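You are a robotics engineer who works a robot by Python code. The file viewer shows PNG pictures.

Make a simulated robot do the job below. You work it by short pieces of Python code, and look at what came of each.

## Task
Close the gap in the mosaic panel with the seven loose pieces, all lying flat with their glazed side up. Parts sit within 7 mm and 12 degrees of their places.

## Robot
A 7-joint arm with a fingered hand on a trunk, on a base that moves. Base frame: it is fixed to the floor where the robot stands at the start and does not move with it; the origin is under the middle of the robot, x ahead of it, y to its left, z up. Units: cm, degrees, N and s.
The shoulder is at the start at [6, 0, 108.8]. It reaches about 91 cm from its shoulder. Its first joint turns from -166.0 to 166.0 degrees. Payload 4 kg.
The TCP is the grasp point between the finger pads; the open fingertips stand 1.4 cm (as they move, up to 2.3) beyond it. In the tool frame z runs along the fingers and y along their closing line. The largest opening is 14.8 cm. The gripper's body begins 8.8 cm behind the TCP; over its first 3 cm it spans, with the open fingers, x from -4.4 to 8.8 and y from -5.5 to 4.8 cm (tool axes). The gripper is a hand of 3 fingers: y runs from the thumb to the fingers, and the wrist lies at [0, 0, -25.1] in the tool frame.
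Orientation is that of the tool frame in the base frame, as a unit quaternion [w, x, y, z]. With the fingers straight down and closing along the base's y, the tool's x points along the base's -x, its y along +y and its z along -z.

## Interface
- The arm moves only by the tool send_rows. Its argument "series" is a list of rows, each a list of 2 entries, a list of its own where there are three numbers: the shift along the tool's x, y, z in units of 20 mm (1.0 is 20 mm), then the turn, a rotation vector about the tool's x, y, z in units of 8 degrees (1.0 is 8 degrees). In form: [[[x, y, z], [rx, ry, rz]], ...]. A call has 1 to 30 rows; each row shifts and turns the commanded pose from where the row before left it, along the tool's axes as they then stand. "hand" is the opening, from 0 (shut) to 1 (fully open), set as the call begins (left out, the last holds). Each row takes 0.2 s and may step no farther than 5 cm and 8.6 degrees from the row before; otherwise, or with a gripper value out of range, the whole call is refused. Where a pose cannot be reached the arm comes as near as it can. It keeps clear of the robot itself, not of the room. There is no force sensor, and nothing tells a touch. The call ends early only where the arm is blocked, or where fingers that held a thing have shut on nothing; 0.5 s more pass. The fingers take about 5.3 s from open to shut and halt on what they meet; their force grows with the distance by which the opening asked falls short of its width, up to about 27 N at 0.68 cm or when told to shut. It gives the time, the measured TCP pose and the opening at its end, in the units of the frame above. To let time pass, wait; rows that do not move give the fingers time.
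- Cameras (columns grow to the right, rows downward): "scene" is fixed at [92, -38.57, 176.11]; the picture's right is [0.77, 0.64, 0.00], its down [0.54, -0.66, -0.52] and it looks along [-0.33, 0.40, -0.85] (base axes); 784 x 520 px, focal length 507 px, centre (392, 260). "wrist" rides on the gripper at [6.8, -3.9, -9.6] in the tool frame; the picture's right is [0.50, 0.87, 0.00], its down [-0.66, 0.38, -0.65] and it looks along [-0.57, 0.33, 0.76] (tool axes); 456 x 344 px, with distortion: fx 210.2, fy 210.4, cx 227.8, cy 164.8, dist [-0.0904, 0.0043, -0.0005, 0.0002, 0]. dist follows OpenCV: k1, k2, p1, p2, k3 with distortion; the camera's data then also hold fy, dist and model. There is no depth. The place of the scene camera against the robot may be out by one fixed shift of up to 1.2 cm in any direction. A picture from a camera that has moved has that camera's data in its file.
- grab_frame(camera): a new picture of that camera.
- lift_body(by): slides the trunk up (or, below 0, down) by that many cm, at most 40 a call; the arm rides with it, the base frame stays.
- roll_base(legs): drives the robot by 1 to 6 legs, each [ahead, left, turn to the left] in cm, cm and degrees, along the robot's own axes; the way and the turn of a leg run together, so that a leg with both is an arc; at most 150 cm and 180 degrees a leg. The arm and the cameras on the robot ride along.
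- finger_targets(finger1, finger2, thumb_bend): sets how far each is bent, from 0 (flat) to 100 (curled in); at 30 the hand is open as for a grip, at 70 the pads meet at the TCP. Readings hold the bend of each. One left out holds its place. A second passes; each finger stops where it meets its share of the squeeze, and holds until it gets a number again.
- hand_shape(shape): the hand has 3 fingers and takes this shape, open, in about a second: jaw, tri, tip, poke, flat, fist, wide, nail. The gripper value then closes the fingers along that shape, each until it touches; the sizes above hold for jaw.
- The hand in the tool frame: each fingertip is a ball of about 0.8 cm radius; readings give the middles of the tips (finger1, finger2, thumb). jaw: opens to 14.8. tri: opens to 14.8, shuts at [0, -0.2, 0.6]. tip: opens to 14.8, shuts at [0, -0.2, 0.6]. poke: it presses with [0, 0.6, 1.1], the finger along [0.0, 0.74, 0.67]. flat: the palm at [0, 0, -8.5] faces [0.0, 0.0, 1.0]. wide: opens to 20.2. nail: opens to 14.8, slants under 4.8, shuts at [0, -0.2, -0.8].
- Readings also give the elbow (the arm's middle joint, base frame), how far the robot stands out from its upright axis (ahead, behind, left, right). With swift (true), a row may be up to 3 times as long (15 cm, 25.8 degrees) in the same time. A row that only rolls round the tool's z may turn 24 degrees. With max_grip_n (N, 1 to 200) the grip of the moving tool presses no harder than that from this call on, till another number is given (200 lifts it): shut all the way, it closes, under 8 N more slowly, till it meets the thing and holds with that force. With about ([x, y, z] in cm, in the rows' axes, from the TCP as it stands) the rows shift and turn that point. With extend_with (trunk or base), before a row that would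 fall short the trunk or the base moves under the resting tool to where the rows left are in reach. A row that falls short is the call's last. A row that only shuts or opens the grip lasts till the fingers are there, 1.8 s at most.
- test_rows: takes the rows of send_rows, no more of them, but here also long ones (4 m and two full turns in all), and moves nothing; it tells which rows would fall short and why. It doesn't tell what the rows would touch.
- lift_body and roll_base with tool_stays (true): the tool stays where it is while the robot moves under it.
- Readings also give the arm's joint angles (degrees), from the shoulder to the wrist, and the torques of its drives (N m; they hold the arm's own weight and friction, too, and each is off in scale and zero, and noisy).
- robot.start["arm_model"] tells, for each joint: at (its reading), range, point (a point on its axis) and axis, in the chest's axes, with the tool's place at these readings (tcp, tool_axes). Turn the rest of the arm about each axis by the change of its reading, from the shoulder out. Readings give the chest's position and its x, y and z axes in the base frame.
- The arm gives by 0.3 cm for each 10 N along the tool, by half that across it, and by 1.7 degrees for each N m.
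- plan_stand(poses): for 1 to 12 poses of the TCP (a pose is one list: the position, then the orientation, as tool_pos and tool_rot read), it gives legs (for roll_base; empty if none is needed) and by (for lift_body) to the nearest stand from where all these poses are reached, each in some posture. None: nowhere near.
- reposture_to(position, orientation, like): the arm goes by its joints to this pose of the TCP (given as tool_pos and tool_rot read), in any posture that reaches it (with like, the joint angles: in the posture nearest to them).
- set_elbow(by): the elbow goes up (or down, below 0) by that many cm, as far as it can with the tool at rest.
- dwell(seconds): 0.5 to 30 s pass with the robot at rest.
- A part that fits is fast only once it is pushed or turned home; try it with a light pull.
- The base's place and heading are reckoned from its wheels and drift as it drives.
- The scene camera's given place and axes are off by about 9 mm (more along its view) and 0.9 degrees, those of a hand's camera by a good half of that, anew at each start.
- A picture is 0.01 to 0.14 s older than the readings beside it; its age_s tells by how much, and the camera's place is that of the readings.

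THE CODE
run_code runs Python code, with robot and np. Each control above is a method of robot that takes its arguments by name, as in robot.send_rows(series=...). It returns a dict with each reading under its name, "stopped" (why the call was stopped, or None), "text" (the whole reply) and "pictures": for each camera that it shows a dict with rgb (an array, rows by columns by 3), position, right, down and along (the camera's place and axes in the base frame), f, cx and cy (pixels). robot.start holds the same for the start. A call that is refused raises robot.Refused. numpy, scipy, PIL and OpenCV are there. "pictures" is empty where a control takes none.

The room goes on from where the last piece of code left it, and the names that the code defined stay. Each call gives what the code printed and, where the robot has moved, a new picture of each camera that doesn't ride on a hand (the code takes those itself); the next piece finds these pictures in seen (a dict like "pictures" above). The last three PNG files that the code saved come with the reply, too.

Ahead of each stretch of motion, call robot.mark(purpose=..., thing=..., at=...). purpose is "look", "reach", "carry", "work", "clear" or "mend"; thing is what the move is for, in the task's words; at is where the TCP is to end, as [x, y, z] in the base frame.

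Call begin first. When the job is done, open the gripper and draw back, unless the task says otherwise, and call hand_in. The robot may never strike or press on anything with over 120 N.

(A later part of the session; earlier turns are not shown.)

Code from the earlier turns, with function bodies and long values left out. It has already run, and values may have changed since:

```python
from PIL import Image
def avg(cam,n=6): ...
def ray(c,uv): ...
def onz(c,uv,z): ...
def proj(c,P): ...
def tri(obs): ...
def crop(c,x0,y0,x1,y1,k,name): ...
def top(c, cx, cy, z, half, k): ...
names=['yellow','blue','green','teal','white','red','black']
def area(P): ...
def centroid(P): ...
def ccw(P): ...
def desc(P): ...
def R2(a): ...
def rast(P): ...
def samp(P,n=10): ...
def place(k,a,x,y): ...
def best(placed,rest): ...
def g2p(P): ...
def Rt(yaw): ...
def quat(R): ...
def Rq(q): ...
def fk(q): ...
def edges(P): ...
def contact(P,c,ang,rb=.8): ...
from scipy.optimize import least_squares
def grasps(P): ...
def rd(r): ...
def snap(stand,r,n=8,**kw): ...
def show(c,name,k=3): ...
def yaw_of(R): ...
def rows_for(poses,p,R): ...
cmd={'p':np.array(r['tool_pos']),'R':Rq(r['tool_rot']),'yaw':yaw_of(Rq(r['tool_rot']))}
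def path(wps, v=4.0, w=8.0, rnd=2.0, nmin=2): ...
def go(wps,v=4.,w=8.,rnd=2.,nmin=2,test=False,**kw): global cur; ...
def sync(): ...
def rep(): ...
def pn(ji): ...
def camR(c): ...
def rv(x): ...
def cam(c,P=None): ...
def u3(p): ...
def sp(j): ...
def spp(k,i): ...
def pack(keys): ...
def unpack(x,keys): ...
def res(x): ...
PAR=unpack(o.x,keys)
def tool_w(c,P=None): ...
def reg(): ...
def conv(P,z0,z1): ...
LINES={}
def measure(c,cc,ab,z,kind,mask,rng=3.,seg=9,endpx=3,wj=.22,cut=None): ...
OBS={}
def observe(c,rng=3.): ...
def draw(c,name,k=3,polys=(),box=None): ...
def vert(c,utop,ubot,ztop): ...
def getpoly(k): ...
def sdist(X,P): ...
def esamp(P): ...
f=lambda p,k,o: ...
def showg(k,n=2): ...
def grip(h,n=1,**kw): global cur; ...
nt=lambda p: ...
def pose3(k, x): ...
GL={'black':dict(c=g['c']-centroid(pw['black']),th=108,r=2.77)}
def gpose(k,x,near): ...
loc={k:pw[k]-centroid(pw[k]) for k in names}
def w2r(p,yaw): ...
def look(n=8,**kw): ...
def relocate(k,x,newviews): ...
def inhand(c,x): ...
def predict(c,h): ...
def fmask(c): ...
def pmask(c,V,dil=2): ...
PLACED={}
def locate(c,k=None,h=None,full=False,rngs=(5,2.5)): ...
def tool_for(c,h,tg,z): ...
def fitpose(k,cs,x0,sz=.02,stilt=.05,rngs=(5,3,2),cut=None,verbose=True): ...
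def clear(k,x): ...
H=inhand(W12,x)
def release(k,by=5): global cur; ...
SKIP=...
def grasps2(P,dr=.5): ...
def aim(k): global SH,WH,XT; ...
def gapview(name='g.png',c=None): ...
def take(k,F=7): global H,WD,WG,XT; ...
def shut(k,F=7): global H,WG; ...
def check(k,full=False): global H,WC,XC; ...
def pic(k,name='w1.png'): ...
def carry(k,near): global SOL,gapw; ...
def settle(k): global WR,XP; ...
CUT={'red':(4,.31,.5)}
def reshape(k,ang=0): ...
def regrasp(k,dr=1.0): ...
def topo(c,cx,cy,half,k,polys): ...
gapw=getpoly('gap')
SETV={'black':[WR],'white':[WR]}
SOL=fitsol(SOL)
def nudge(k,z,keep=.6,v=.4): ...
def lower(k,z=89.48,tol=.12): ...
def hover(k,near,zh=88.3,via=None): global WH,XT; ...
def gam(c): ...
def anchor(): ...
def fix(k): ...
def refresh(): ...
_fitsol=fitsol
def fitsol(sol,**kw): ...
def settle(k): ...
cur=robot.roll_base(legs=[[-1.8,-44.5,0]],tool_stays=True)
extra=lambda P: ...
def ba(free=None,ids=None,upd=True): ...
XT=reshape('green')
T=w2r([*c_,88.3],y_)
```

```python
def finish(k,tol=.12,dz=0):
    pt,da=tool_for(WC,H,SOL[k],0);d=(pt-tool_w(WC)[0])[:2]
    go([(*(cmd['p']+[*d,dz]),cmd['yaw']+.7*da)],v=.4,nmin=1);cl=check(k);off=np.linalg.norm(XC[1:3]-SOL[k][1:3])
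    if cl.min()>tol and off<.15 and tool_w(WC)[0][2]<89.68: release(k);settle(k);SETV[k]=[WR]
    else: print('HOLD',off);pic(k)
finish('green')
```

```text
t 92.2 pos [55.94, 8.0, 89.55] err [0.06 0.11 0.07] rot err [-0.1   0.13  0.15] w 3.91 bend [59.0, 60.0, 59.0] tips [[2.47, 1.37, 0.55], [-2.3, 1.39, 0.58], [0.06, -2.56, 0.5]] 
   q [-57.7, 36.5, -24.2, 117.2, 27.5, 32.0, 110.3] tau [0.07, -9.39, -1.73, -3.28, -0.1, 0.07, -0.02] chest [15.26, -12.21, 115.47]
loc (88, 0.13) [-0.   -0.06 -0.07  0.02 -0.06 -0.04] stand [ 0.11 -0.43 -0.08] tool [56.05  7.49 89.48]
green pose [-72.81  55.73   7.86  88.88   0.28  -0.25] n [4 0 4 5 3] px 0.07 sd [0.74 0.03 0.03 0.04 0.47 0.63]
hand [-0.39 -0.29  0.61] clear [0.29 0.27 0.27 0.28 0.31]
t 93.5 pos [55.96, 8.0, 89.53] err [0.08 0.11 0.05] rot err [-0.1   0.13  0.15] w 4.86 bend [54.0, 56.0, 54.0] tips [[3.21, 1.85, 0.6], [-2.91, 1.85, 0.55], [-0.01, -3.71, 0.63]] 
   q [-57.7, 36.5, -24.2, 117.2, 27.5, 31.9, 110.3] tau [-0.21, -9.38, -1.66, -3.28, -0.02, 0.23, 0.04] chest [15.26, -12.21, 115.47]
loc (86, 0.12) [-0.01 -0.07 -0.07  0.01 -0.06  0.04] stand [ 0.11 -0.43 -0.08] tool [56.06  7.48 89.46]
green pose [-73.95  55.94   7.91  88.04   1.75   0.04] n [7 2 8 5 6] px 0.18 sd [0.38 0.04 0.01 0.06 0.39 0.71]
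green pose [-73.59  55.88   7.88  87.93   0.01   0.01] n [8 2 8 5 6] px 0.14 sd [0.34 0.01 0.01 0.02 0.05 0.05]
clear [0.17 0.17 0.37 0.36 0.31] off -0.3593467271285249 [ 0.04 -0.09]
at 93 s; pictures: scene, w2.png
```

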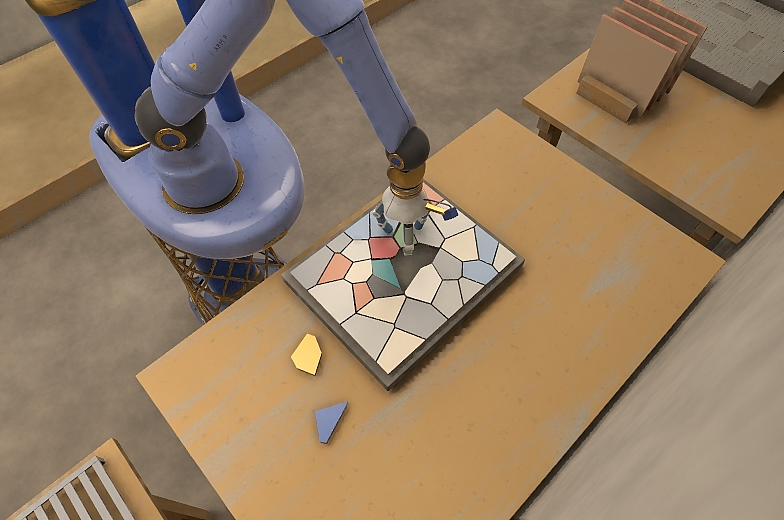

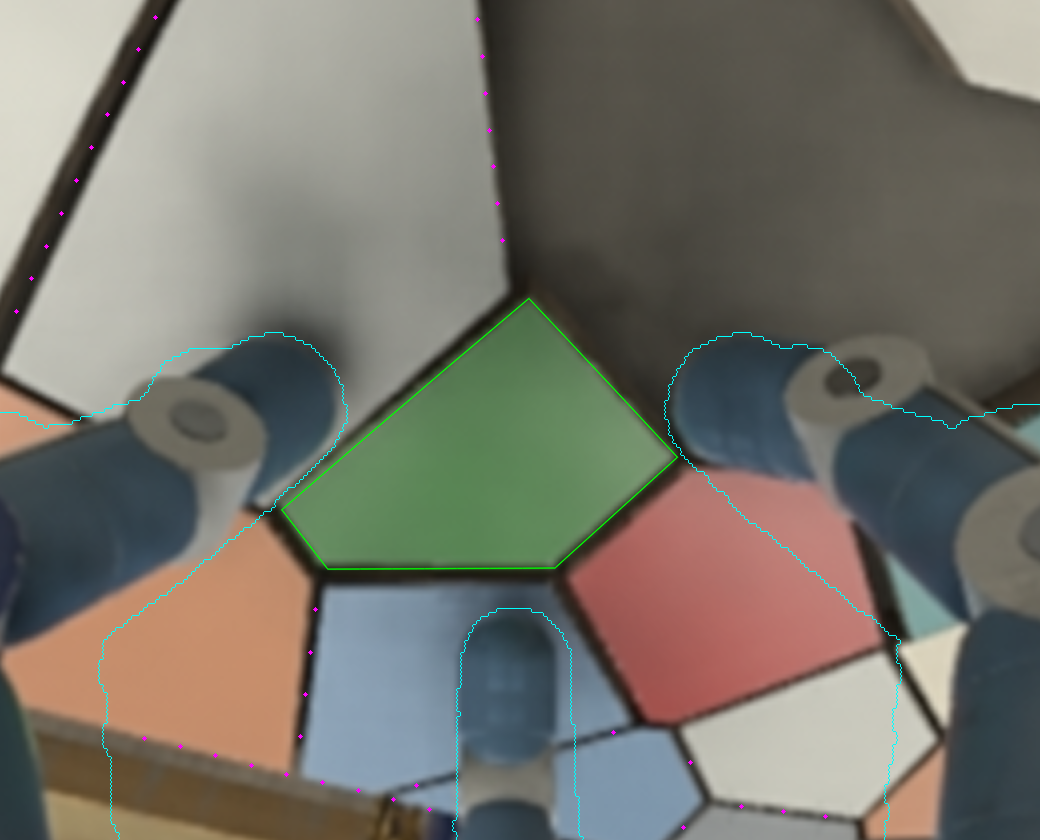

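```python
reshape('yellow');regrasp('yellow',.6);GL['yellow']['r']-=.35
hover('yellow',-210,zh=90)
SOL=fitsol(SOL);print({k:(SOL[k],clear(k,[*SOL[k],0,0,0])) for k in ('yellow','blue')});gapview();
oc=getpoly('out');p,R=tool_w(WH);print(sdist((p+WH['tips']@R.T)[:,:2],oc)-1.45)
```

```text
yellow {'cost': 2.65, 'th': 60, 'c': [0.0, -0.15], 'r': [3.35, 3.18, 3.71], 'e': [0, 2, 4], 'dev': [5, 10, -11], 'mg': 0.46, 'w': [0.35, 0.37, 0.27], 'fn': [0.4, 0.28, 0.33], 'tq': 0.03} was {'c': array([-0.15,  0.15]), 'th': 60, 'r': np.float64(4.0418184991352515)}
t 96.2 pos [57.63, -23.08, 89.9] err [ 0.04  0.06 -0.1 ] rot err [ 0.05 -0.25  0.12] w 7.36 bend [50.0, 50.0, 50.0] tips [[3.8, 2.16, 0.66], [-3.99, 2.17, 0.67], [0.02, -4.5, 0.54]] 
   q [-15.2, 33.7, -28.0, 123.4, 31.8, 29.8, 76.3] tau [-0.53, -8.46, -1.92, -3.54, 0.0, 0.01, 0.05] chest [15.25, -12.23, 115.47]
yellow pose [  0.18  57.6  -23.44  84.91  -0.     0.  ] n [6 1 9 3 7 9] px 0.09 sd [0.18 0.01 0.01 0.02 0.05 0.05]
loc (68, 0.09) [ 0.05  0.03 -0.01 -0.06 -0.   -0.05] stand [ 0.1  -0.45 -0.07] tool [ 57.72 -23.51  89.91]
[  0.    57.65 -23.43  84.91   0.     0.  ] <0:143> 3.8 <1:133> 1.6 <2:101> 5.4 <3:120> 2.6 <4:142> 3.7 <5:81> 4.4
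fit 0.036 0.061 -0.11 0.19
{'yellow': (array([87.02, 60.96,  6.04]), array([0.12, 0.28, 0.15, 0.15, 0.21, 0.12])), 'blue': (array([223.33,  61.2 ,   1.01]), array([0.25, 0.23, 0.03, 0.03]))}
[9.97 6.9  2.36]
at 96 s; pictures: scene, w1.png, g.png
```

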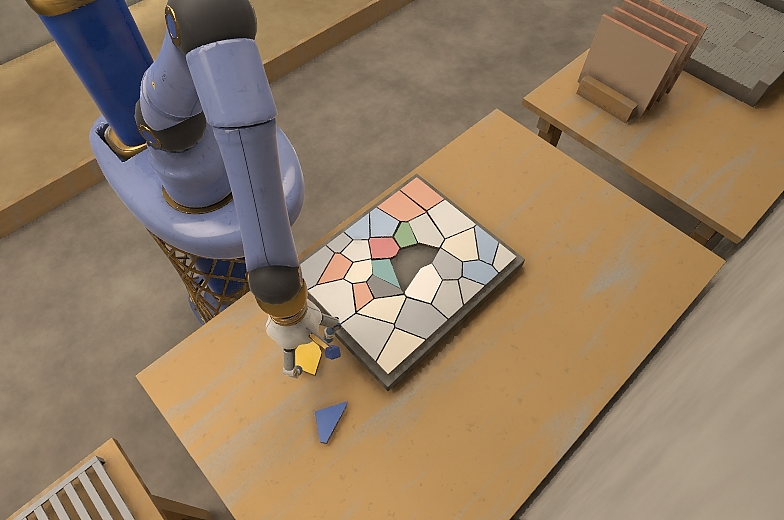

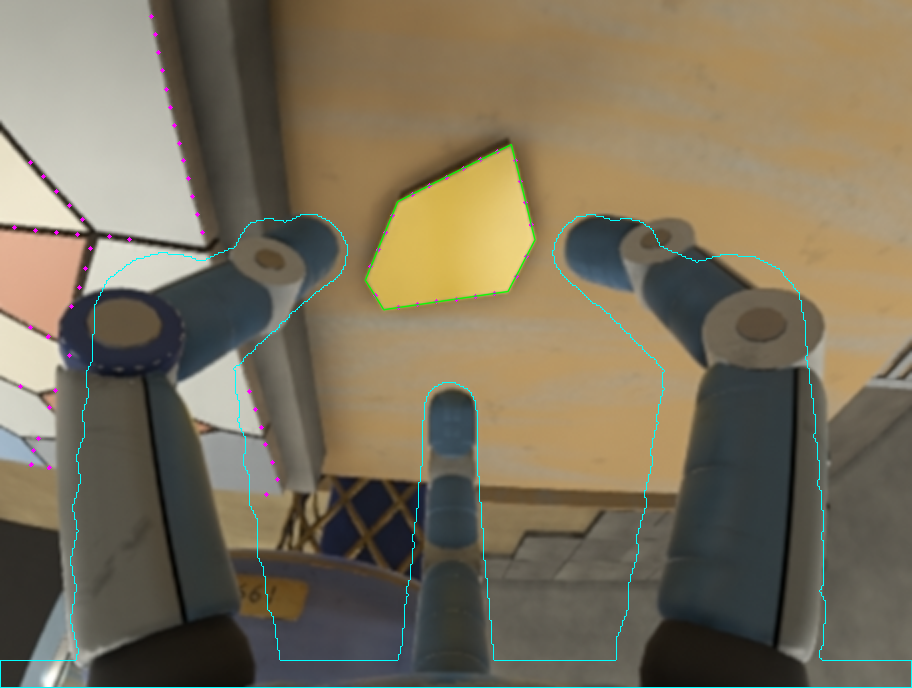

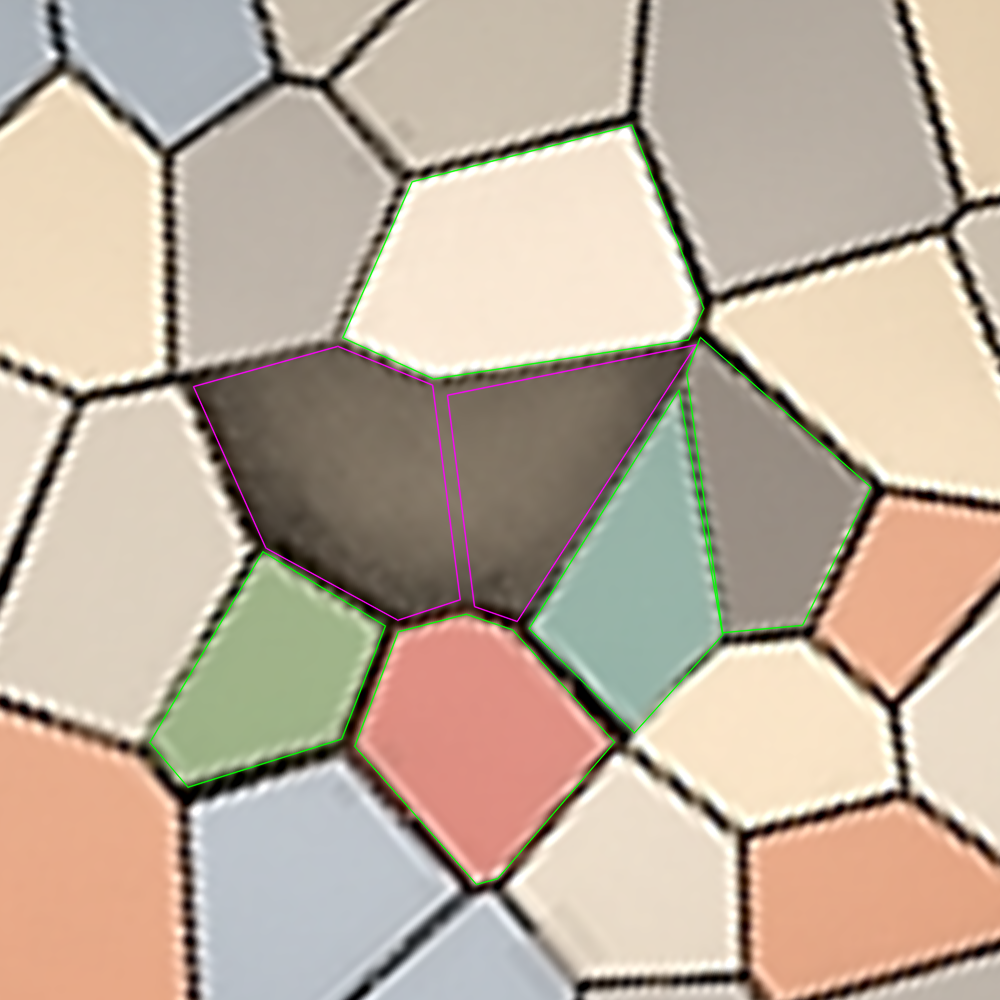

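```python
from scipy.optimize import minimize
def fitsol(sol,**kw):
    refresh();fr=[k for k in names if k not in PLACED];E={k:samp(loc[k],4) for k in fr};fx={k:place(k,*PLACED[k][:3]) for k in PLACED};FV=np.vstack([gapw]+list(fx.values()))
    def cost(x):
        pl={k:place(k,*x[3*i:3*i+3]) for i,k in enumerate(fr)};o=[]
        for i,k in enumerate(fr):
            X=E[k]@R2(x[3*i]).T+x[3*i+1:3*i+3];o+=[np.min([-sdist(X,gapw)]+[sdist(X,P) for j,P in {**fx,**pl}.items() if j!=k],0),sdist(FV,pl[k])]
        return np.exp(-np.clip(np.concatenate(o),-1,3)/.12)
    o=least_squares(cost,np.concatenate([sol[k] for k in fr]),x_scale=[1,.05,.05]*len(fr))
    return {**sol,**{k:o.x[3*i:3*i+3] for i,k in enumerate(fr)}}
SOL=fitsol(SOL);print({k:(SOL[k],clear(k,[*SOL[k],0,0,0])) for k in ('yellow','blue')})
ZG=85.70
def take(k,F=7):
    global WG,H,XT,WD
    c_,y_=gpose(k,XT,cmd['yaw']);go([w2r([*c_,ZG],y_)],v=1.0);WD=look();x=fitpose(k,[WD],XT,rngs=(7,4,2))
    if not(np.linalg.norm(x[1:3]-XT[1:3])<.35 and fitpose.px<.6 and fitpose.n>12) or cur['tool_pos'][2]>85.84:
        print('NOT GRIPPED');show(WD,'w1.png',2);return False
    locate(WD,full=True);XT=reshape(k);return shut(k,F)
if take('yellow',6): carry('yellow',-125)
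```

```text
{'yellow': (array([86.27, 60.97,  6.04]), array([0.14, 0.29, 0.17, 0.16, 0.21, 0.14])), 'blue': (array([223.81,  61.17,   1.05]), array([0.2, 0.2, 0.1, 0.1]))}
t 97.9 pos [57.61, -23.05, 85.57] err [ 0.03  0.08 -0.13] rot err [ 0.08 -0.14  0.14] w 7.36 bend [50.0, 50.0, 50.0] tips [[3.8, 2.16, 0.66], [-3.99, 2.17, 0.67], [0.02, -4.5, 0.54]] 
   q [-10.3, 39.6, -22.1, 122.8, 36.7, 23.8, 71.9] tau [-0.48, -9.15, -1.74, -2.95, 0.01, 0.04, 0.05] chest [15.26, -12.22, 115.47]
yellow pose [  0.03  57.65 -23.46  84.92  -0.     0.01] n [ 7  2 11  4  6 12] px 0.11 sd [0.12 0.01 0.01 0.01 0.05 0.05]
loc (46, 0.06) [-0.01  0.02 -0.02 -0.02 -0.02 -0.  ] stand [ 0.1  -0.45 -0.07] tool [ 57.63 -23.49  85.55]
None
t 99.3 pos [57.61, -23.05, 85.56] err [ 0.03  0.08 -0.14] rot err [ 0.08 -0.14  0.14] w 5.15 bend [56.0, 57.0, 56.0] tips [[2.9, 1.59, 0.55], [-2.93, 1.61, 0.5], [-0.01, -3.34, 0.58]] 
   q [-10.3, 39.6, -22.1, 122.9, 36.7, 23.8, 71.9] tau [-0.1, -9.35, -1.77, -2.94, 0.05, -0.04, 0.01] chest [15.27, -12.22, 115.47]
yellow pose [  0.17  57.36 -23.11  84.91  -0.21   0.54] n [ 0  2  6  4  2 11] px 0.1 sd [0.23 0.03 0.01 0.04 0.31 0.51]
in hand [-0.43 -0.2   0.63] tips [0.57 0.57 0.56] [0.09 0.12 0.05] m [0.16 0.05 0.16 0.09 0.11 0.02] [87.92 84.91]
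t 102.8 pos [61.18, 6.9, 90.43] err [-0.1   0.16 -0.07] rot err [ 0.15  0.21 -0.18] w 5.16 bend [57.0, 57.0, 56.0] tips [[2.9, 1.59, 0.55], [-2.91, 1.69, 0.42], [-0.02, -3.34, 0.66]] 
   q [-40.9, 37.4, -10.2, 108.1, 11.1, 35.5, 51.2] tau [0.25, -10.82, -0.64, -3.92, 0.12, -0.13, -0.01] chest [15.26, -12.19, 115.47]
loc (127, 0.1) [ 0.   -0.    0.02 -0.04 -0.09  0.1 ] stand [ 0.11 -0.46 -0.06] tool [61.3   6.4  90.43]
yellow pose [86.12 60.88  6.17 89.81 -1.11 -0.27] n [ 1  2  6  4  2 10] px 0.15 sd [0.23 0.01 0.02 0.03 0.43 0.33]
hand [-0.42 -0.22  0.61] clear [0.   0.09 0.24 0.27 0.18 0.1 ]
target [86.21 60.98  6.05] [0.14 0.24 0.17 0.16 0.22 0.14]
at 103 s; pictures: scene, w1.png
```

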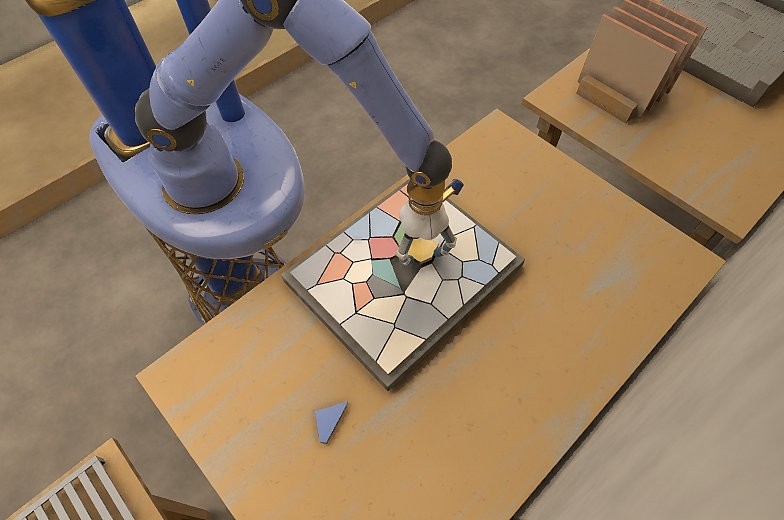

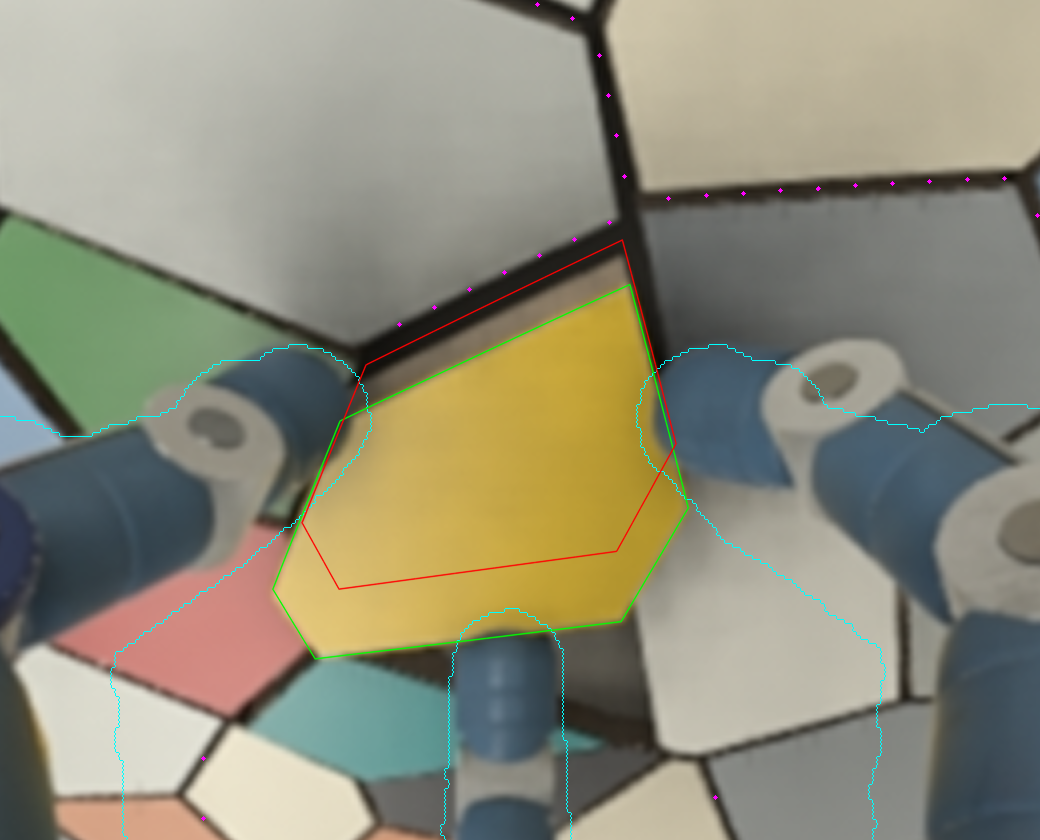

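```python
nudge('yellow',89.68,keep=.45);cl=check('yellow');print(XC[:3]-SOL['yellow'])
if np.linalg.norm(XC[1:3]-SOL['yellow'][1:3])<.14: finish('yellow',tol=.07,dz=89.34-tool_w(WC)[0][2])
else: pic('yellow')
```

```text
nudge [ 0.1  -0.12 -0.75] 0.1 track err [-0.09  0.11 -0.07]
t 103.8 pos [61.27, 6.75, 89.69] err [-0.06  0.07  0.  ] rot err [ 0.1   0.05 -0.16] w 5.12 bend [56.0, 57.0, 56.0] tips [[2.9, 1.59, 0.55], [-2.98, 1.54, 0.5], [-0.02, -3.34, 0.66]] 
   q [-40.7, 38.5, -10.0, 108.1, 11.0, 34.4, 50.8] tau [0.12, -10.53, -0.57, -4.33, 0.1, -0.12, -0.02] chest [15.27, -12.22, 115.47]
loc (123, 0.12) [ 0.02  0.01  0.   -0.08 -0.09  0.15] stand [ 0.11 -0.46 -0.06] tool [61.4   6.23 89.62]
yellow pose [86.41 60.98  6.01 89.02 -1.23  0.28] n [ 1  2  6  4  2 10] px 0.08 sd [0.23 0.01 0.02 0.03 0.43 0.31]
hand [-0.41 -0.23  0.6 ] clear [0.15 0.27 0.16 0.14 0.22 0.15]
[ 0.2  -0.   -0.04]
t 104.3 pos [61.39, 6.8, 89.36] err [ 0.05  0.09 -0.04] rot err [ 0.21 -0.15 -0.02] w 5.12 bend [57.0, 57.0, 56.0] tips [[2.9, 1.59, 0.55], [-2.98, 1.54, 0.5], [-0.02, -3.34, 0.66]] 
   q [-40.7, 38.7, -10.0, 108.0, 11.1, 34.1, 50.8] tau [0.12, -9.35, -0.42, -3.47, 0.1, 0.03, -0.01] chest [15.25, -12.22, 115.47]
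loc (118, 0.13) [-0.05 -0.05  0.1  -0.15  0.05  0.16] stand [ 0.11 -0.46 -0.06] tool [61.43  6.26 89.49]
yellow pose [86.35 61.    6.04 88.88 -1.16  0.27] n [ 1  2  6  4  2 10] px 0.09 sd [0.22 0.01 0.02 0.03 0.44 0.31]
hand [-0.42 -0.23  0.6 ] clear [0.17 0.28 0.14 0.13 0.2  0.17]
t 105.6 pos [61.35, 6.77, 89.35] err [ 0.01  0.06 -0.05] rot err [ 0.21 -0.15 -0.02] w 5.51 bend [54.0, 53.0, 51.0] tips [[3.34, 1.77, 0.6], [-3.43, 2.03, 0.56], [-0.01, -4.34, 0.59]] 
   q [-40.7, 38.6, -10.0, 108.1, 11.1, 34.0, 50.8] tau [-0.32, -10.18, -0.78, -3.78, 0.09, -0.39, 0.01] chest [15.24, -12.22, 115.47]
loc (114, 0.14) [-0.02 -0.04  0.07 -0.13 -0.01  0.16] stand [ 0.11 -0.46 -0.06] tool [61.41  6.24 89.45]
yellow pose [85.74 60.91  6.18 87.92  0.74  0.06] n [ 4  2 11  4  4 11] px 0.1 sd [0.24 0.01 0.03 0.05 0.51 0.32]
yellow pose [85.45 60.91  6.17 87.89  0.02  0.  ] n [ 4  2 11  4  4 11] px 0.2 sd [0.16 0.01 0.01 0.01 0.05 0.05]
clear [0.03 0.08 0.24 0.26 0.23 0.14] off 0.7542677744696107 [-0.14  0.  ]
at 106 s; pictures: scene, w2.png
```

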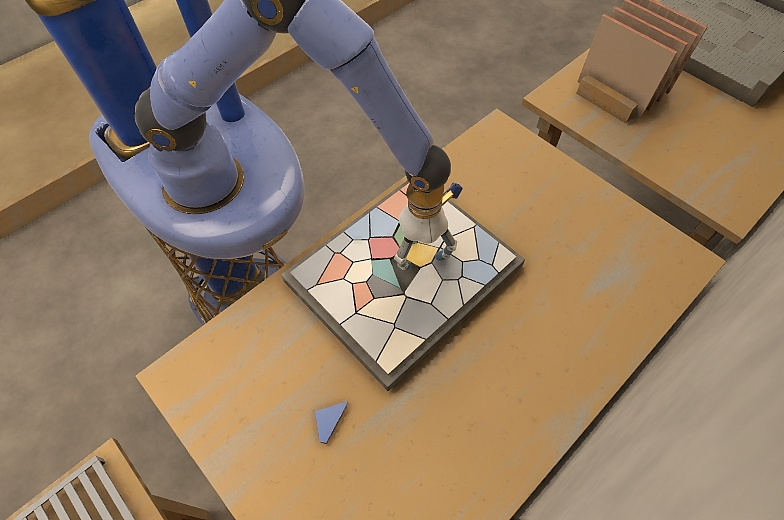

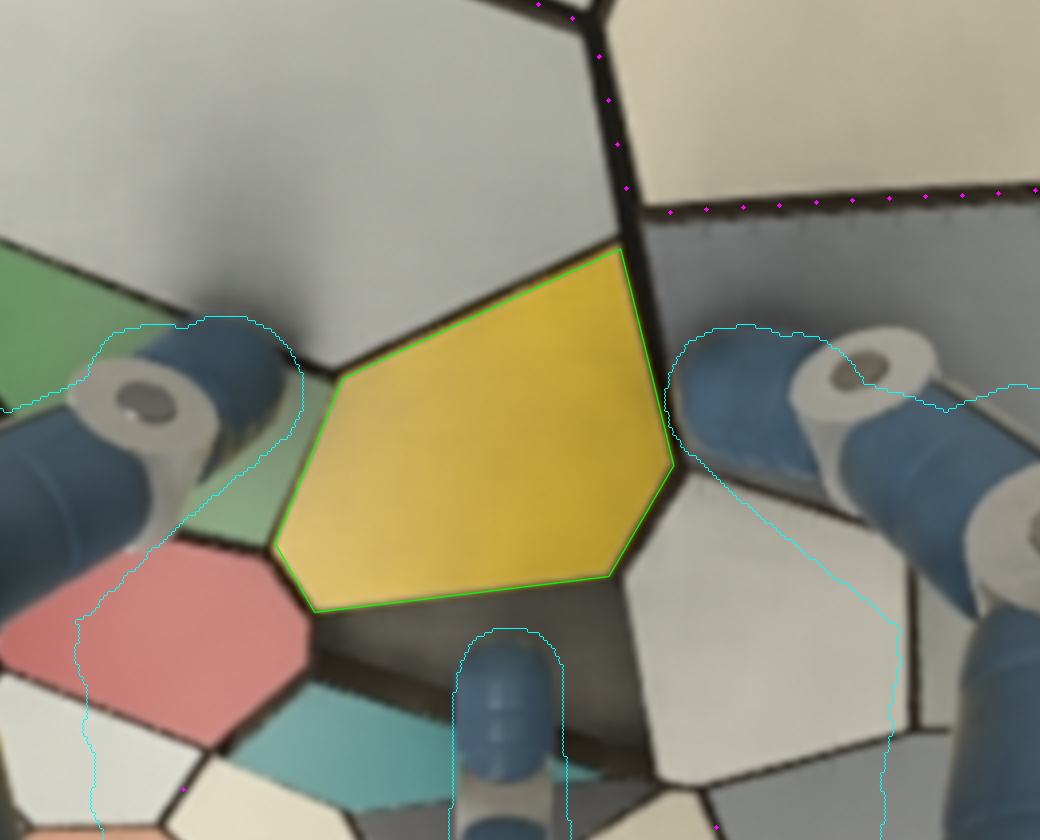

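```python
hover('blue',-18);regrasp('blue',.4)
Image.fromarray(top(cam(WH),XT[1],XT[2],PAR['z'][1],5.5,70)).save('a.png');print(((XT[1:3]+5.5-pose3('blue',XT)[:,:2])*70)[:,::-1])
SOL=fitsol(SOL);print(SOL['blue'],clear('blue',[*SOL['blue'],0,0,0]));Sg=gapview();
```

```text
t 109.3 pos [68.57, -29.25, 88.4] err [-0.08  0.06  0.1 ] rot err [-0.21  0.15 -0.  ] w 6.02 bend [54.0, 54.0, 54.0] tips [[3.26, 1.92, 0.55], [-3.33, 1.93, 0.62], [0.05, -3.83, 0.6]] 
   q [22.4, 46.8, 14.2, 94.5, -16.4, 40.8, -78.7] tau [-0.5, -11.97, 1.14, -4.23, -0.03, -0.09, 0.06] chest [15.26, -12.22, 115.47]
blue pose [ -0.31  69.14 -29.63  84.89  -0.     0.01] n [ 7  0 15  7] px 0.14 sd [0.21 0.01 0.01 0.02 0.05 0.05]
loc (35, 0.09) [ 0.02 -0.01 -0.01  0.   -0.02 -0.06] stand [ 0.11 -0.47 -0.02] tool [ 68.7  -29.69  88.35]
[  0.    69.18 -29.63  84.9    0.     0.  ] <0:94> 5.2 <1:130> 1.2 <2:90> 8.4 <3:46> 6.4
blue {'cost': 1.73, 'th': 12, 'c': [-0.45, -0.15], 'r': [2.68, 2.64, 2.58], 'e': [2, 3, 0], 'dev': [2, 16, -18], 'mg': 2.42, 'w': [0.45, 0.29, 0.26], 'fn': [0.42, 0.27, 0.3], 'tq': 0.01} was {'c': array([-0.45, -0.15]), 'th': 12, 'r': np.float64(2.6821881187441194)}
[[426.25 590.32]
 [638.19 294.8 ]
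 [618.23 214.96]
 [ 46.3  356.41]]
[221.9   61.26   1.16] [0.3  0.07 0.07 0.1 ]
at 109 s; pictures: scene, w1.png, a.png, g.png
```

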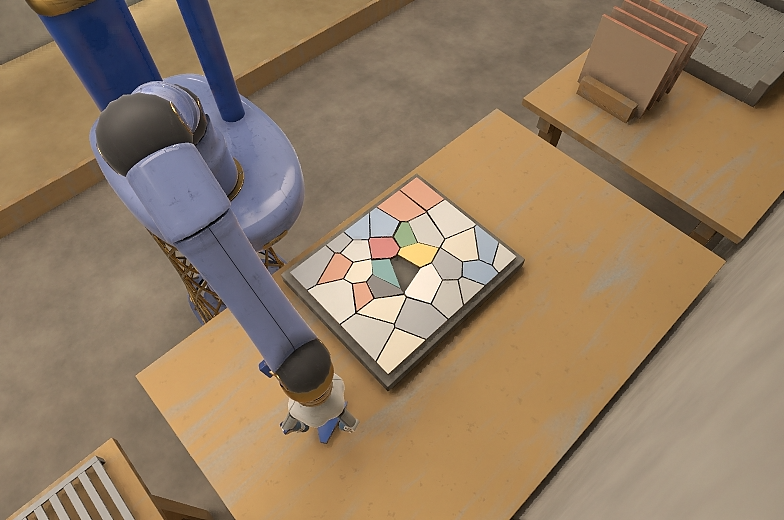

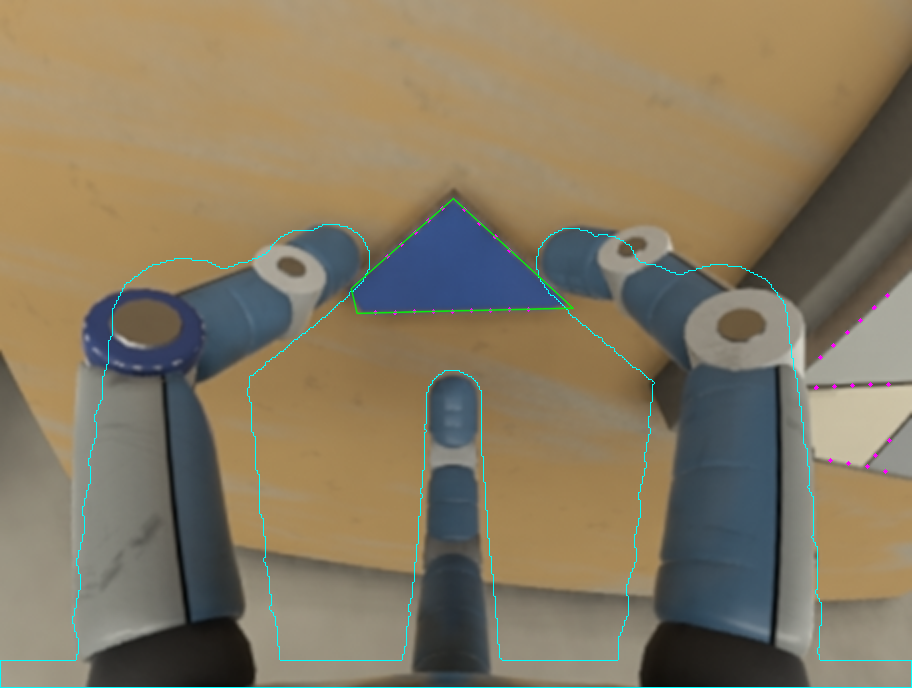

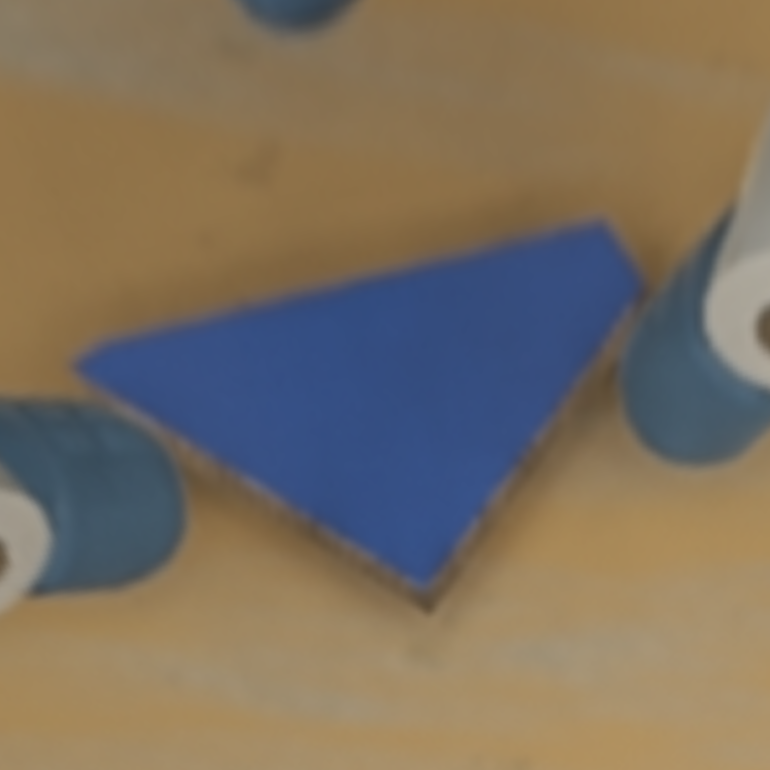

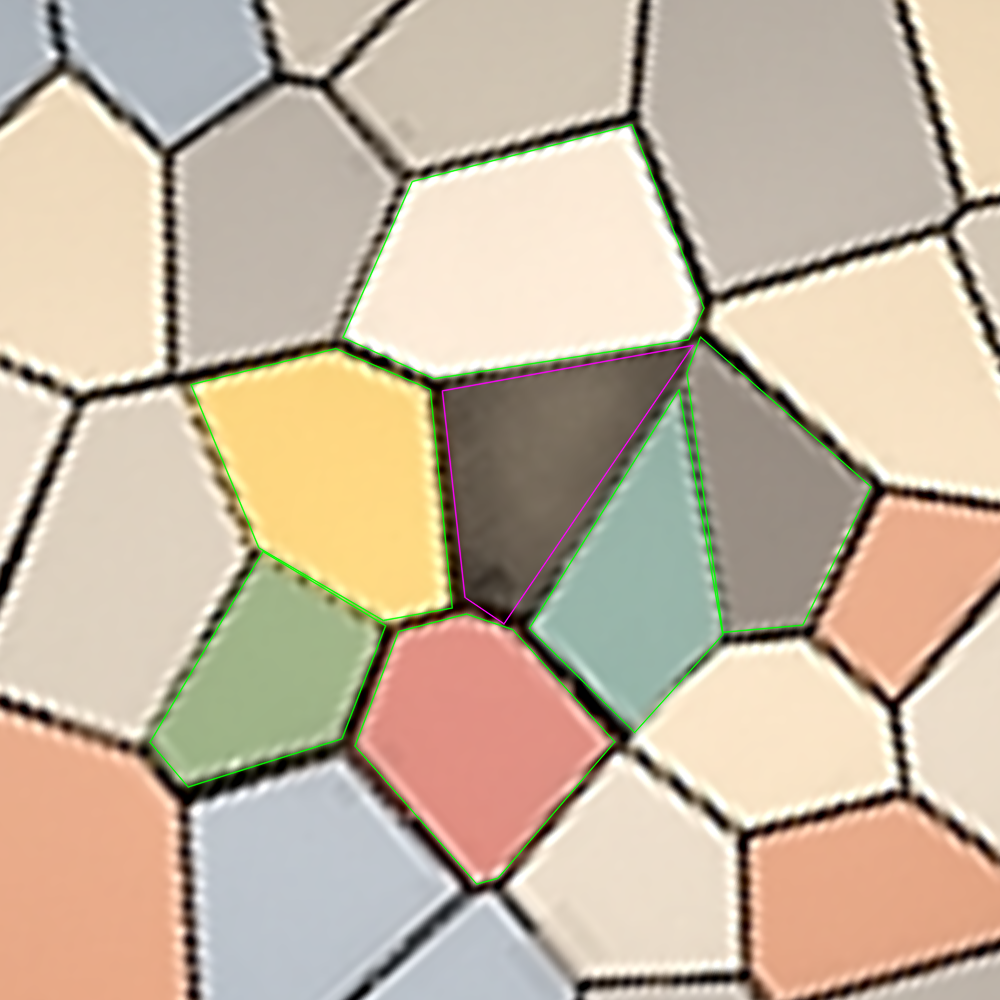

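```python
f_=lambda j,i:XT[1:3]+5.5-np.array([i,j])/70
LINES['blue',1]['ab']=np.array([f_(645,286),f_(604,218)])
for c,o in OBS.values(): o.pop(('blue',1),None)
SKIP.add(('blue',1));CUT['blue']=(3,.83,.42);XT=reshape('blue');print(desc(loc['blue']))
SOL=fitsol(SOL);print(SOL['blue'],clear('blue',[*SOL['blue'],0,0,0]))
ZG=85.70
if take('blue',6): carry('blue',-156)
```

```text
<0:94> 5.4 <1:113> 1.1 <2:107> 7.4 <3:151> 0.6 <4:75> 6.0
[221.33  61.24   1.12] [0.24 0.22 0.24 0.24 0.25]
t 110.5 pos [68.78, -29.28, 85.59] err [ 0.16  0.03 -0.11] rot err [-0.34  0.05  0.04] w 6.02 bend [54.0, 54.0, 54.0] tips [[3.26, 1.92, 0.55], [-3.33, 1.93, 0.62], [0.05, -3.83, 0.6]] 
   q [21.6, 50.2, 13.3, 93.8, -17.2, 38.0, -78.0] tau [-0.39, -12.53, 1.27, -3.94, -0.07, -0.1, 0.05] chest [15.28, -12.22, 115.46]
blue pose [ -0.11  69.29 -29.73  84.89  -0.     0.01] n [12  1 17  1 13] px 0.12 sd [0.13 0.01 0.01 0.01 0.05 0.05]
loc (42, 0.12) [-0.08  0.07  0.02  0.07 -0.   -0.03] stand [ 0.1  -0.46 -0.02] tool [ 68.8  -29.69  85.62]
None
t 112.2 pos [68.76, -29.28, 85.63] err [ 0.14  0.03 -0.07] rot err [-0.36 -0.06  0.04] w 3.53 bend [60.0, 60.0, 61.0] tips [[2.3, 1.25, 0.6], [-2.2, 1.26, 0.6], [0.06, -2.5, 0.64]] 
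   q [21.7, 50.1, 13.3, 93.9, -17.2, 38.0, -78.0] tau [-0.07, -12.41, 1.55, -4.02, 0.02, -0.04, 0.01] chest [15.26, -12.22, 115.46]
blue pose [  0.62  69.18 -29.54  84.95   0.13   0.19] n [ 3  0 10  0  3] px 0.04 sd [1.2  0.04 0.05 0.06 1.18 0.62]
in hand [-0.32  0.28  0.72] tips [0.59 0.55 0.58] [0.11 0.12 0.09] m [0.17 0.04 0.16 0.08 0.09 0.  ] [87.92 84.9 ]
t 116.9 pos [61.23, 2.05, 90.33] err [-0.09  0.09 -0.17] rot err [ 0.02 -0.11  0.1 ] w 3.44 bend [61.0, 60.0, 61.0] tips [[2.21, 1.32, 0.47], [-2.2, 1.26, 0.6], [0.01, -2.44, 0.49]] 
   q [-40.6, 36.1, -16.6, 112.5, 17.5, 33.7, 72.8] tau [-0.34, -9.95, -1.56, -4.16, 0.04, -0.04, 0.05] chest [15.25, -12.22, 115.47]
loc (92, 0.1) [ 0.03 -0.03  0.03  0.02  0.02  0.04] stand [ 0.11 -0.46 -0.02] tool [61.4   1.49 90.39]
blue pose [-138.62   61.22    1.1    89.66    0.27   -1.66] n [4 0 8 0 3] px 0.07 sd [1.17 0.04 0.04 0.04 0.76 0.98]
hand [-0.32  0.29  0.73] clear [0.24 0.23 0.23 0.23 0.28]
target [221.46  61.23   1.13] [0.25 0.23 0.25 0.25 0.25]
at 117 s; pictures: scene, w1.png
```

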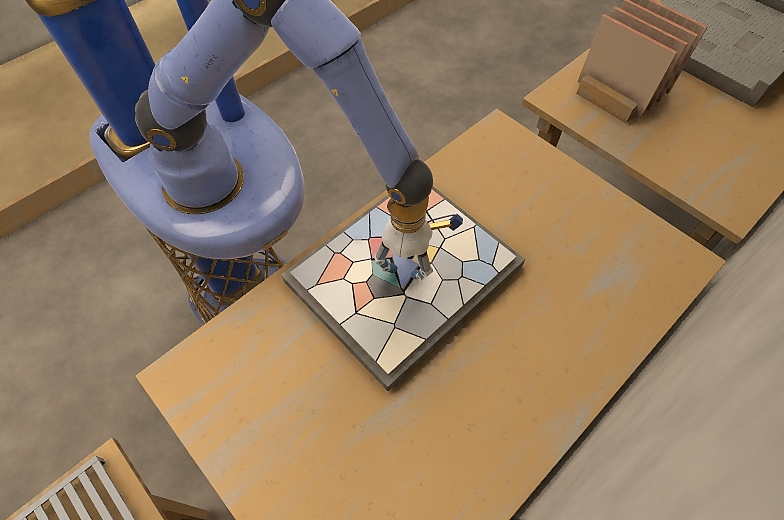

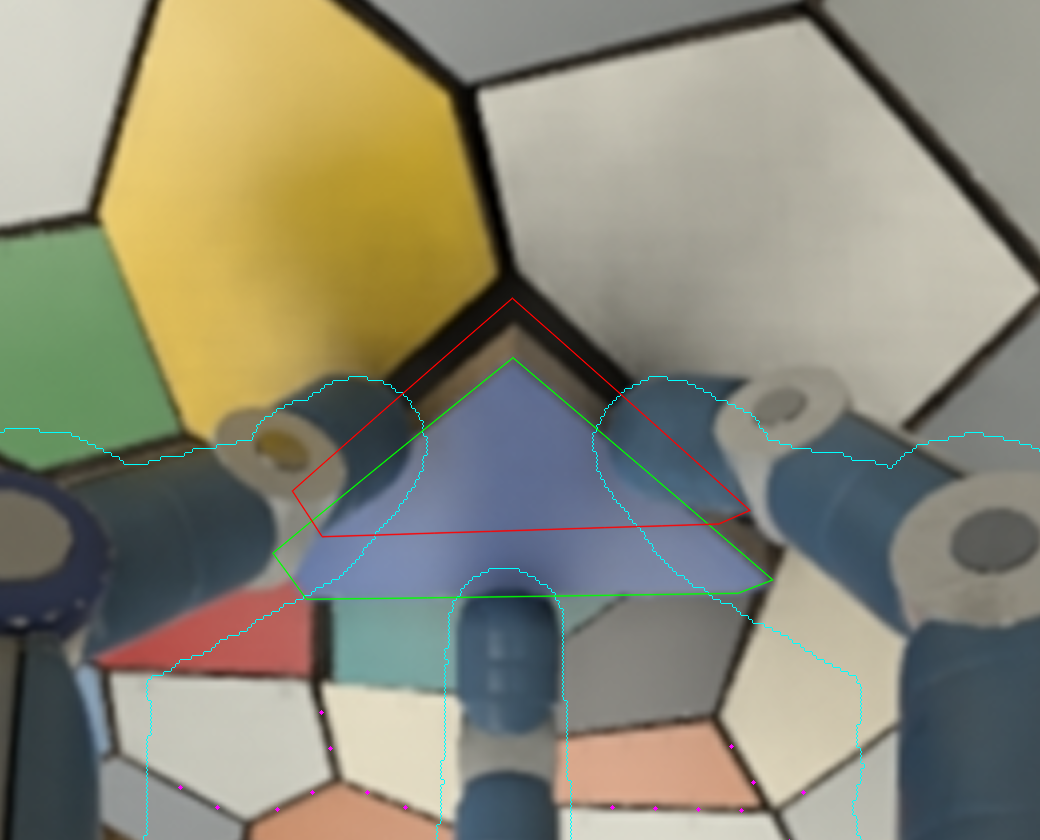

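```python
nudge('blue',89.44,keep=.4);cl=check('blue');off=np.linalg.norm(XC[1:3]-SOL['blue'][1:3])
if cl.min()>.13 and tool_w(WC)[0][2]<89.62: release('blue');settle('blue');SETV['blue']=[WR]
else: print('HOLD',off);pic('blue')
```

```text
nudge [ 0.01  0.03 -0.95] 0.09 track err [-0.03 -0.01 -0.11]
t 118.3 pos [61.23, 1.98, 89.56] err [-0.08 -0.    0.11] rot err [ 0.02 -0.11  0.03] w 3.49 bend [61.0, 60.0, 61.0] tips [[2.21, 1.32, 0.47], [-2.2, 1.26, 0.6], [0.01, -2.44, 0.49]] 
   q [-40.1, 37.2, -16.0, 112.5, 18.1, 32.5, 72.2] tau [-0.01, -9.05, -1.08, -3.48, 0.06, -0.1, 0.01] chest [15.24, -12.22, 115.47]
loc (93, 0.09) [-0.01  0.01 -0.08  0.01 -0.02 -0.01] stand [ 0.11 -0.46 -0.02] tool [61.34  1.51 89.47]
blue pose [-138.75   61.16    1.11   88.74    0.4    -1.7 ] n [3 0 7 0 3] px 0.05 sd [1.21 0.04 0.04 0.04 0.8  1.01]
hand [-0.32  0.29  0.73] clear [0.19 0.17 0.19 0.23 0.33]
t 119.6 pos [61.24, 1.98, 89.53] err [-0.07 -0.    0.08] rot err [ 0.02 -0.11  0.03] w 4.33 bend [56.0, 55.0, 56.0] tips [[2.81, 1.66, 0.5], [-3.12, 1.76, 0.56], [0.0, -3.4, 0.59]] 
   q [-40.1, 37.3, -16.0, 112.5, 18.1, 32.5, 72.2] tau [-0.12, -9.43, -1.05, -3.29, 0.02, 0.18, 0.03] chest [15.25, -12.22, 115.47]
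loc (90, 0.09) [-0.01  0.02 -0.09  0.01 -0.   -0.01] stand [ 0.11 -0.46 -0.02] tool [61.36  1.52 89.43]
blue pose [-136.75   61.24    1.09   87.84   -5.45    4.64] n [ 6  1 15  0  5] px 0.11 sd [0.76 0.09 0.09 0.19 1.58 2.1 ]
blue pose [-135.88   61.15    1.07   87.94   -0.02    0.01] n [ 6  1 15  0  5] px 0.22 sd [0.26 0.01 0.01 0.02 0.05 0.05]
clear [0.14 0.14 0.23 0.17 0.17] off 3.006206197932215 [-0.18 -0.12]
at 120 s; pictures: scene, w2.png
```

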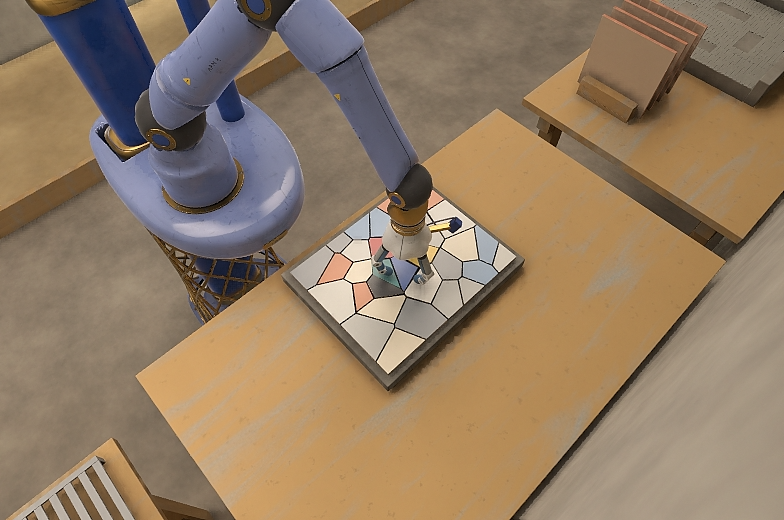

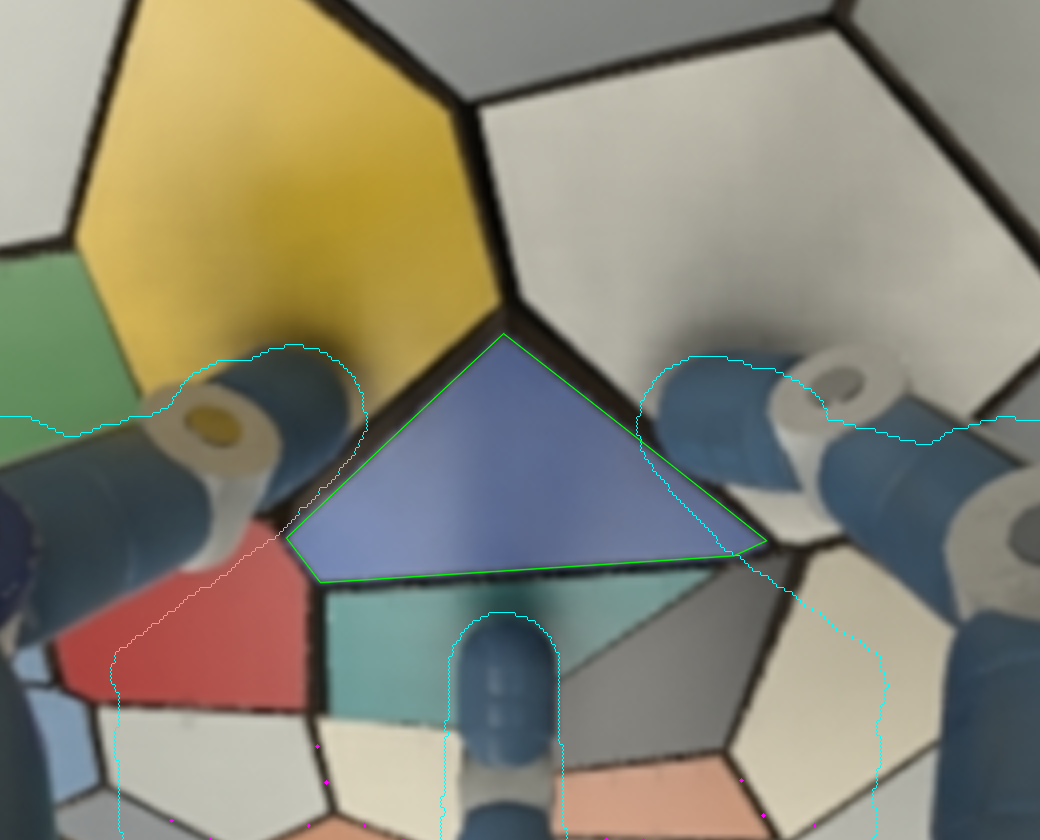

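```python
robot.mark(purpose='clear',thing='mosaic panel',at=[59,3,108])
go([(*cmd['p'][:2],93,cmd['yaw']),(59,3,108,cmd['yaw'])],v=2,rnd=2,hand=1.0)
WF=look();locate(WF);SF=avg('scene',8);refresh();gapw=getpoly('gap')
keepP=dict(PLACED);PLACED.clear();ideal=_fitsol({k:keepP[k][:3] for k in names},jt=.225,jw=.265);PLACED.update(keepP)
for k in names:
    vs=[WF,SF]+([WR] if k in('blue','yellow','white') else [])
    x=fitpose(k,vs,PLACED[k],sz=.5,stilt=8,cut=.22,rngs=(3,2));print('    height',round(x[3]-PAR['z'][0],2),'off cm',round(np.linalg.norm(x[1:3]-ideal[k][1:3]),2),'deg',round((x[0]-ideal[k][0]+180)%360-180,1))
show(WF,'w1.png');crop(SF,340,200,470,330,8,'gap.png')
```

```text
t 122.3 pos [58.88, 2.7, 107.79] err [-0.12 -0.3  -0.21] rot err [ 0.05 -0.22  0.03] w 14.73 bend [30.0, 29.0, 30.0] tips [[7.07, 4.07, 0.49], [-7.06, 4.11, 0.62], [0.01, -8.15, 0.64]] 
   q [-48.8, 14.6, -22.5, 108.6, 6.5, 57.8, 83.8] tau [-0.04, -7.27, -0.47, -5.75, 0.14, 0.05, 0.02] chest [15.26, -12.22, 115.46]
loc (103, 0.14) [ 0.01  0.04  0.1  -0.02  0.01 -0.06] stand [ 0.11 -0.46 -0.02] tool [ 59.01   2.29 107.85]
fit 0.017 0.016 -0.04 0.07
yellow pose [85.63 60.94  6.16 87.89  2.86  1.06] n [12  2 15 10 15 18] px 0.14 sd [0.24 0.01 0.01 0.02 0.65 0.46]
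    height -0.03 off cm 0.06 deg 0.3
blue pose [-135.48   61.12    1.06   87.91   -1.9     0.54] n [14  2 26  0 14] px 0.22 sd [0.3  0.02 0.02 0.03 0.45 0.39]
    height -0.01 off cm 0.12 deg 3.4
green pose [-73.28  55.72   7.95  87.96  -0.21  -1.37] n [9 2 6 3 6] px 0.07 sd [0.59 0.03 0.02 0.07 1.75 1.36]
    height 0.04 off cm 0.04 deg -0.3
teal pose [-139.29   58.35   -1.38   88.1    -2.25    3.14] n [11  5  3  8] px 0.18 sd [0.48 0.04 0.02 0.05 2.27 1.37]
    height 0.19 off cm 0.27 deg 2.3
white pose [-36.07  66.25   1.41  87.95  -0.14   0.09] n [19 10 16  0 12 23] px 0.08 sd [0.12 0.01 0.01 0.02 0.36 0.53]
    height 0.04 off cm 0.08 deg -0.4
red pose [-85.37  54.32   2.72  87.9    0.11   2.69] n [2 2 3 6 0 6 5] px 0.23 sd [0.92 0.03 0.02 0.08 1.64 1.5 ]
    height -0.02 off cm 0.04 deg 1.2
black pose [353.52  60.32  -4.67  87.99   2.87   1.89] n [8 2 5 9 0] px 0.16 sd [0.7  0.03 0.02 0.05 1.44 1.3 ]
    height 0.08 off cm 0.12 deg 1.6
at 122 s; pictures: scene, w1.png, gap.png
```

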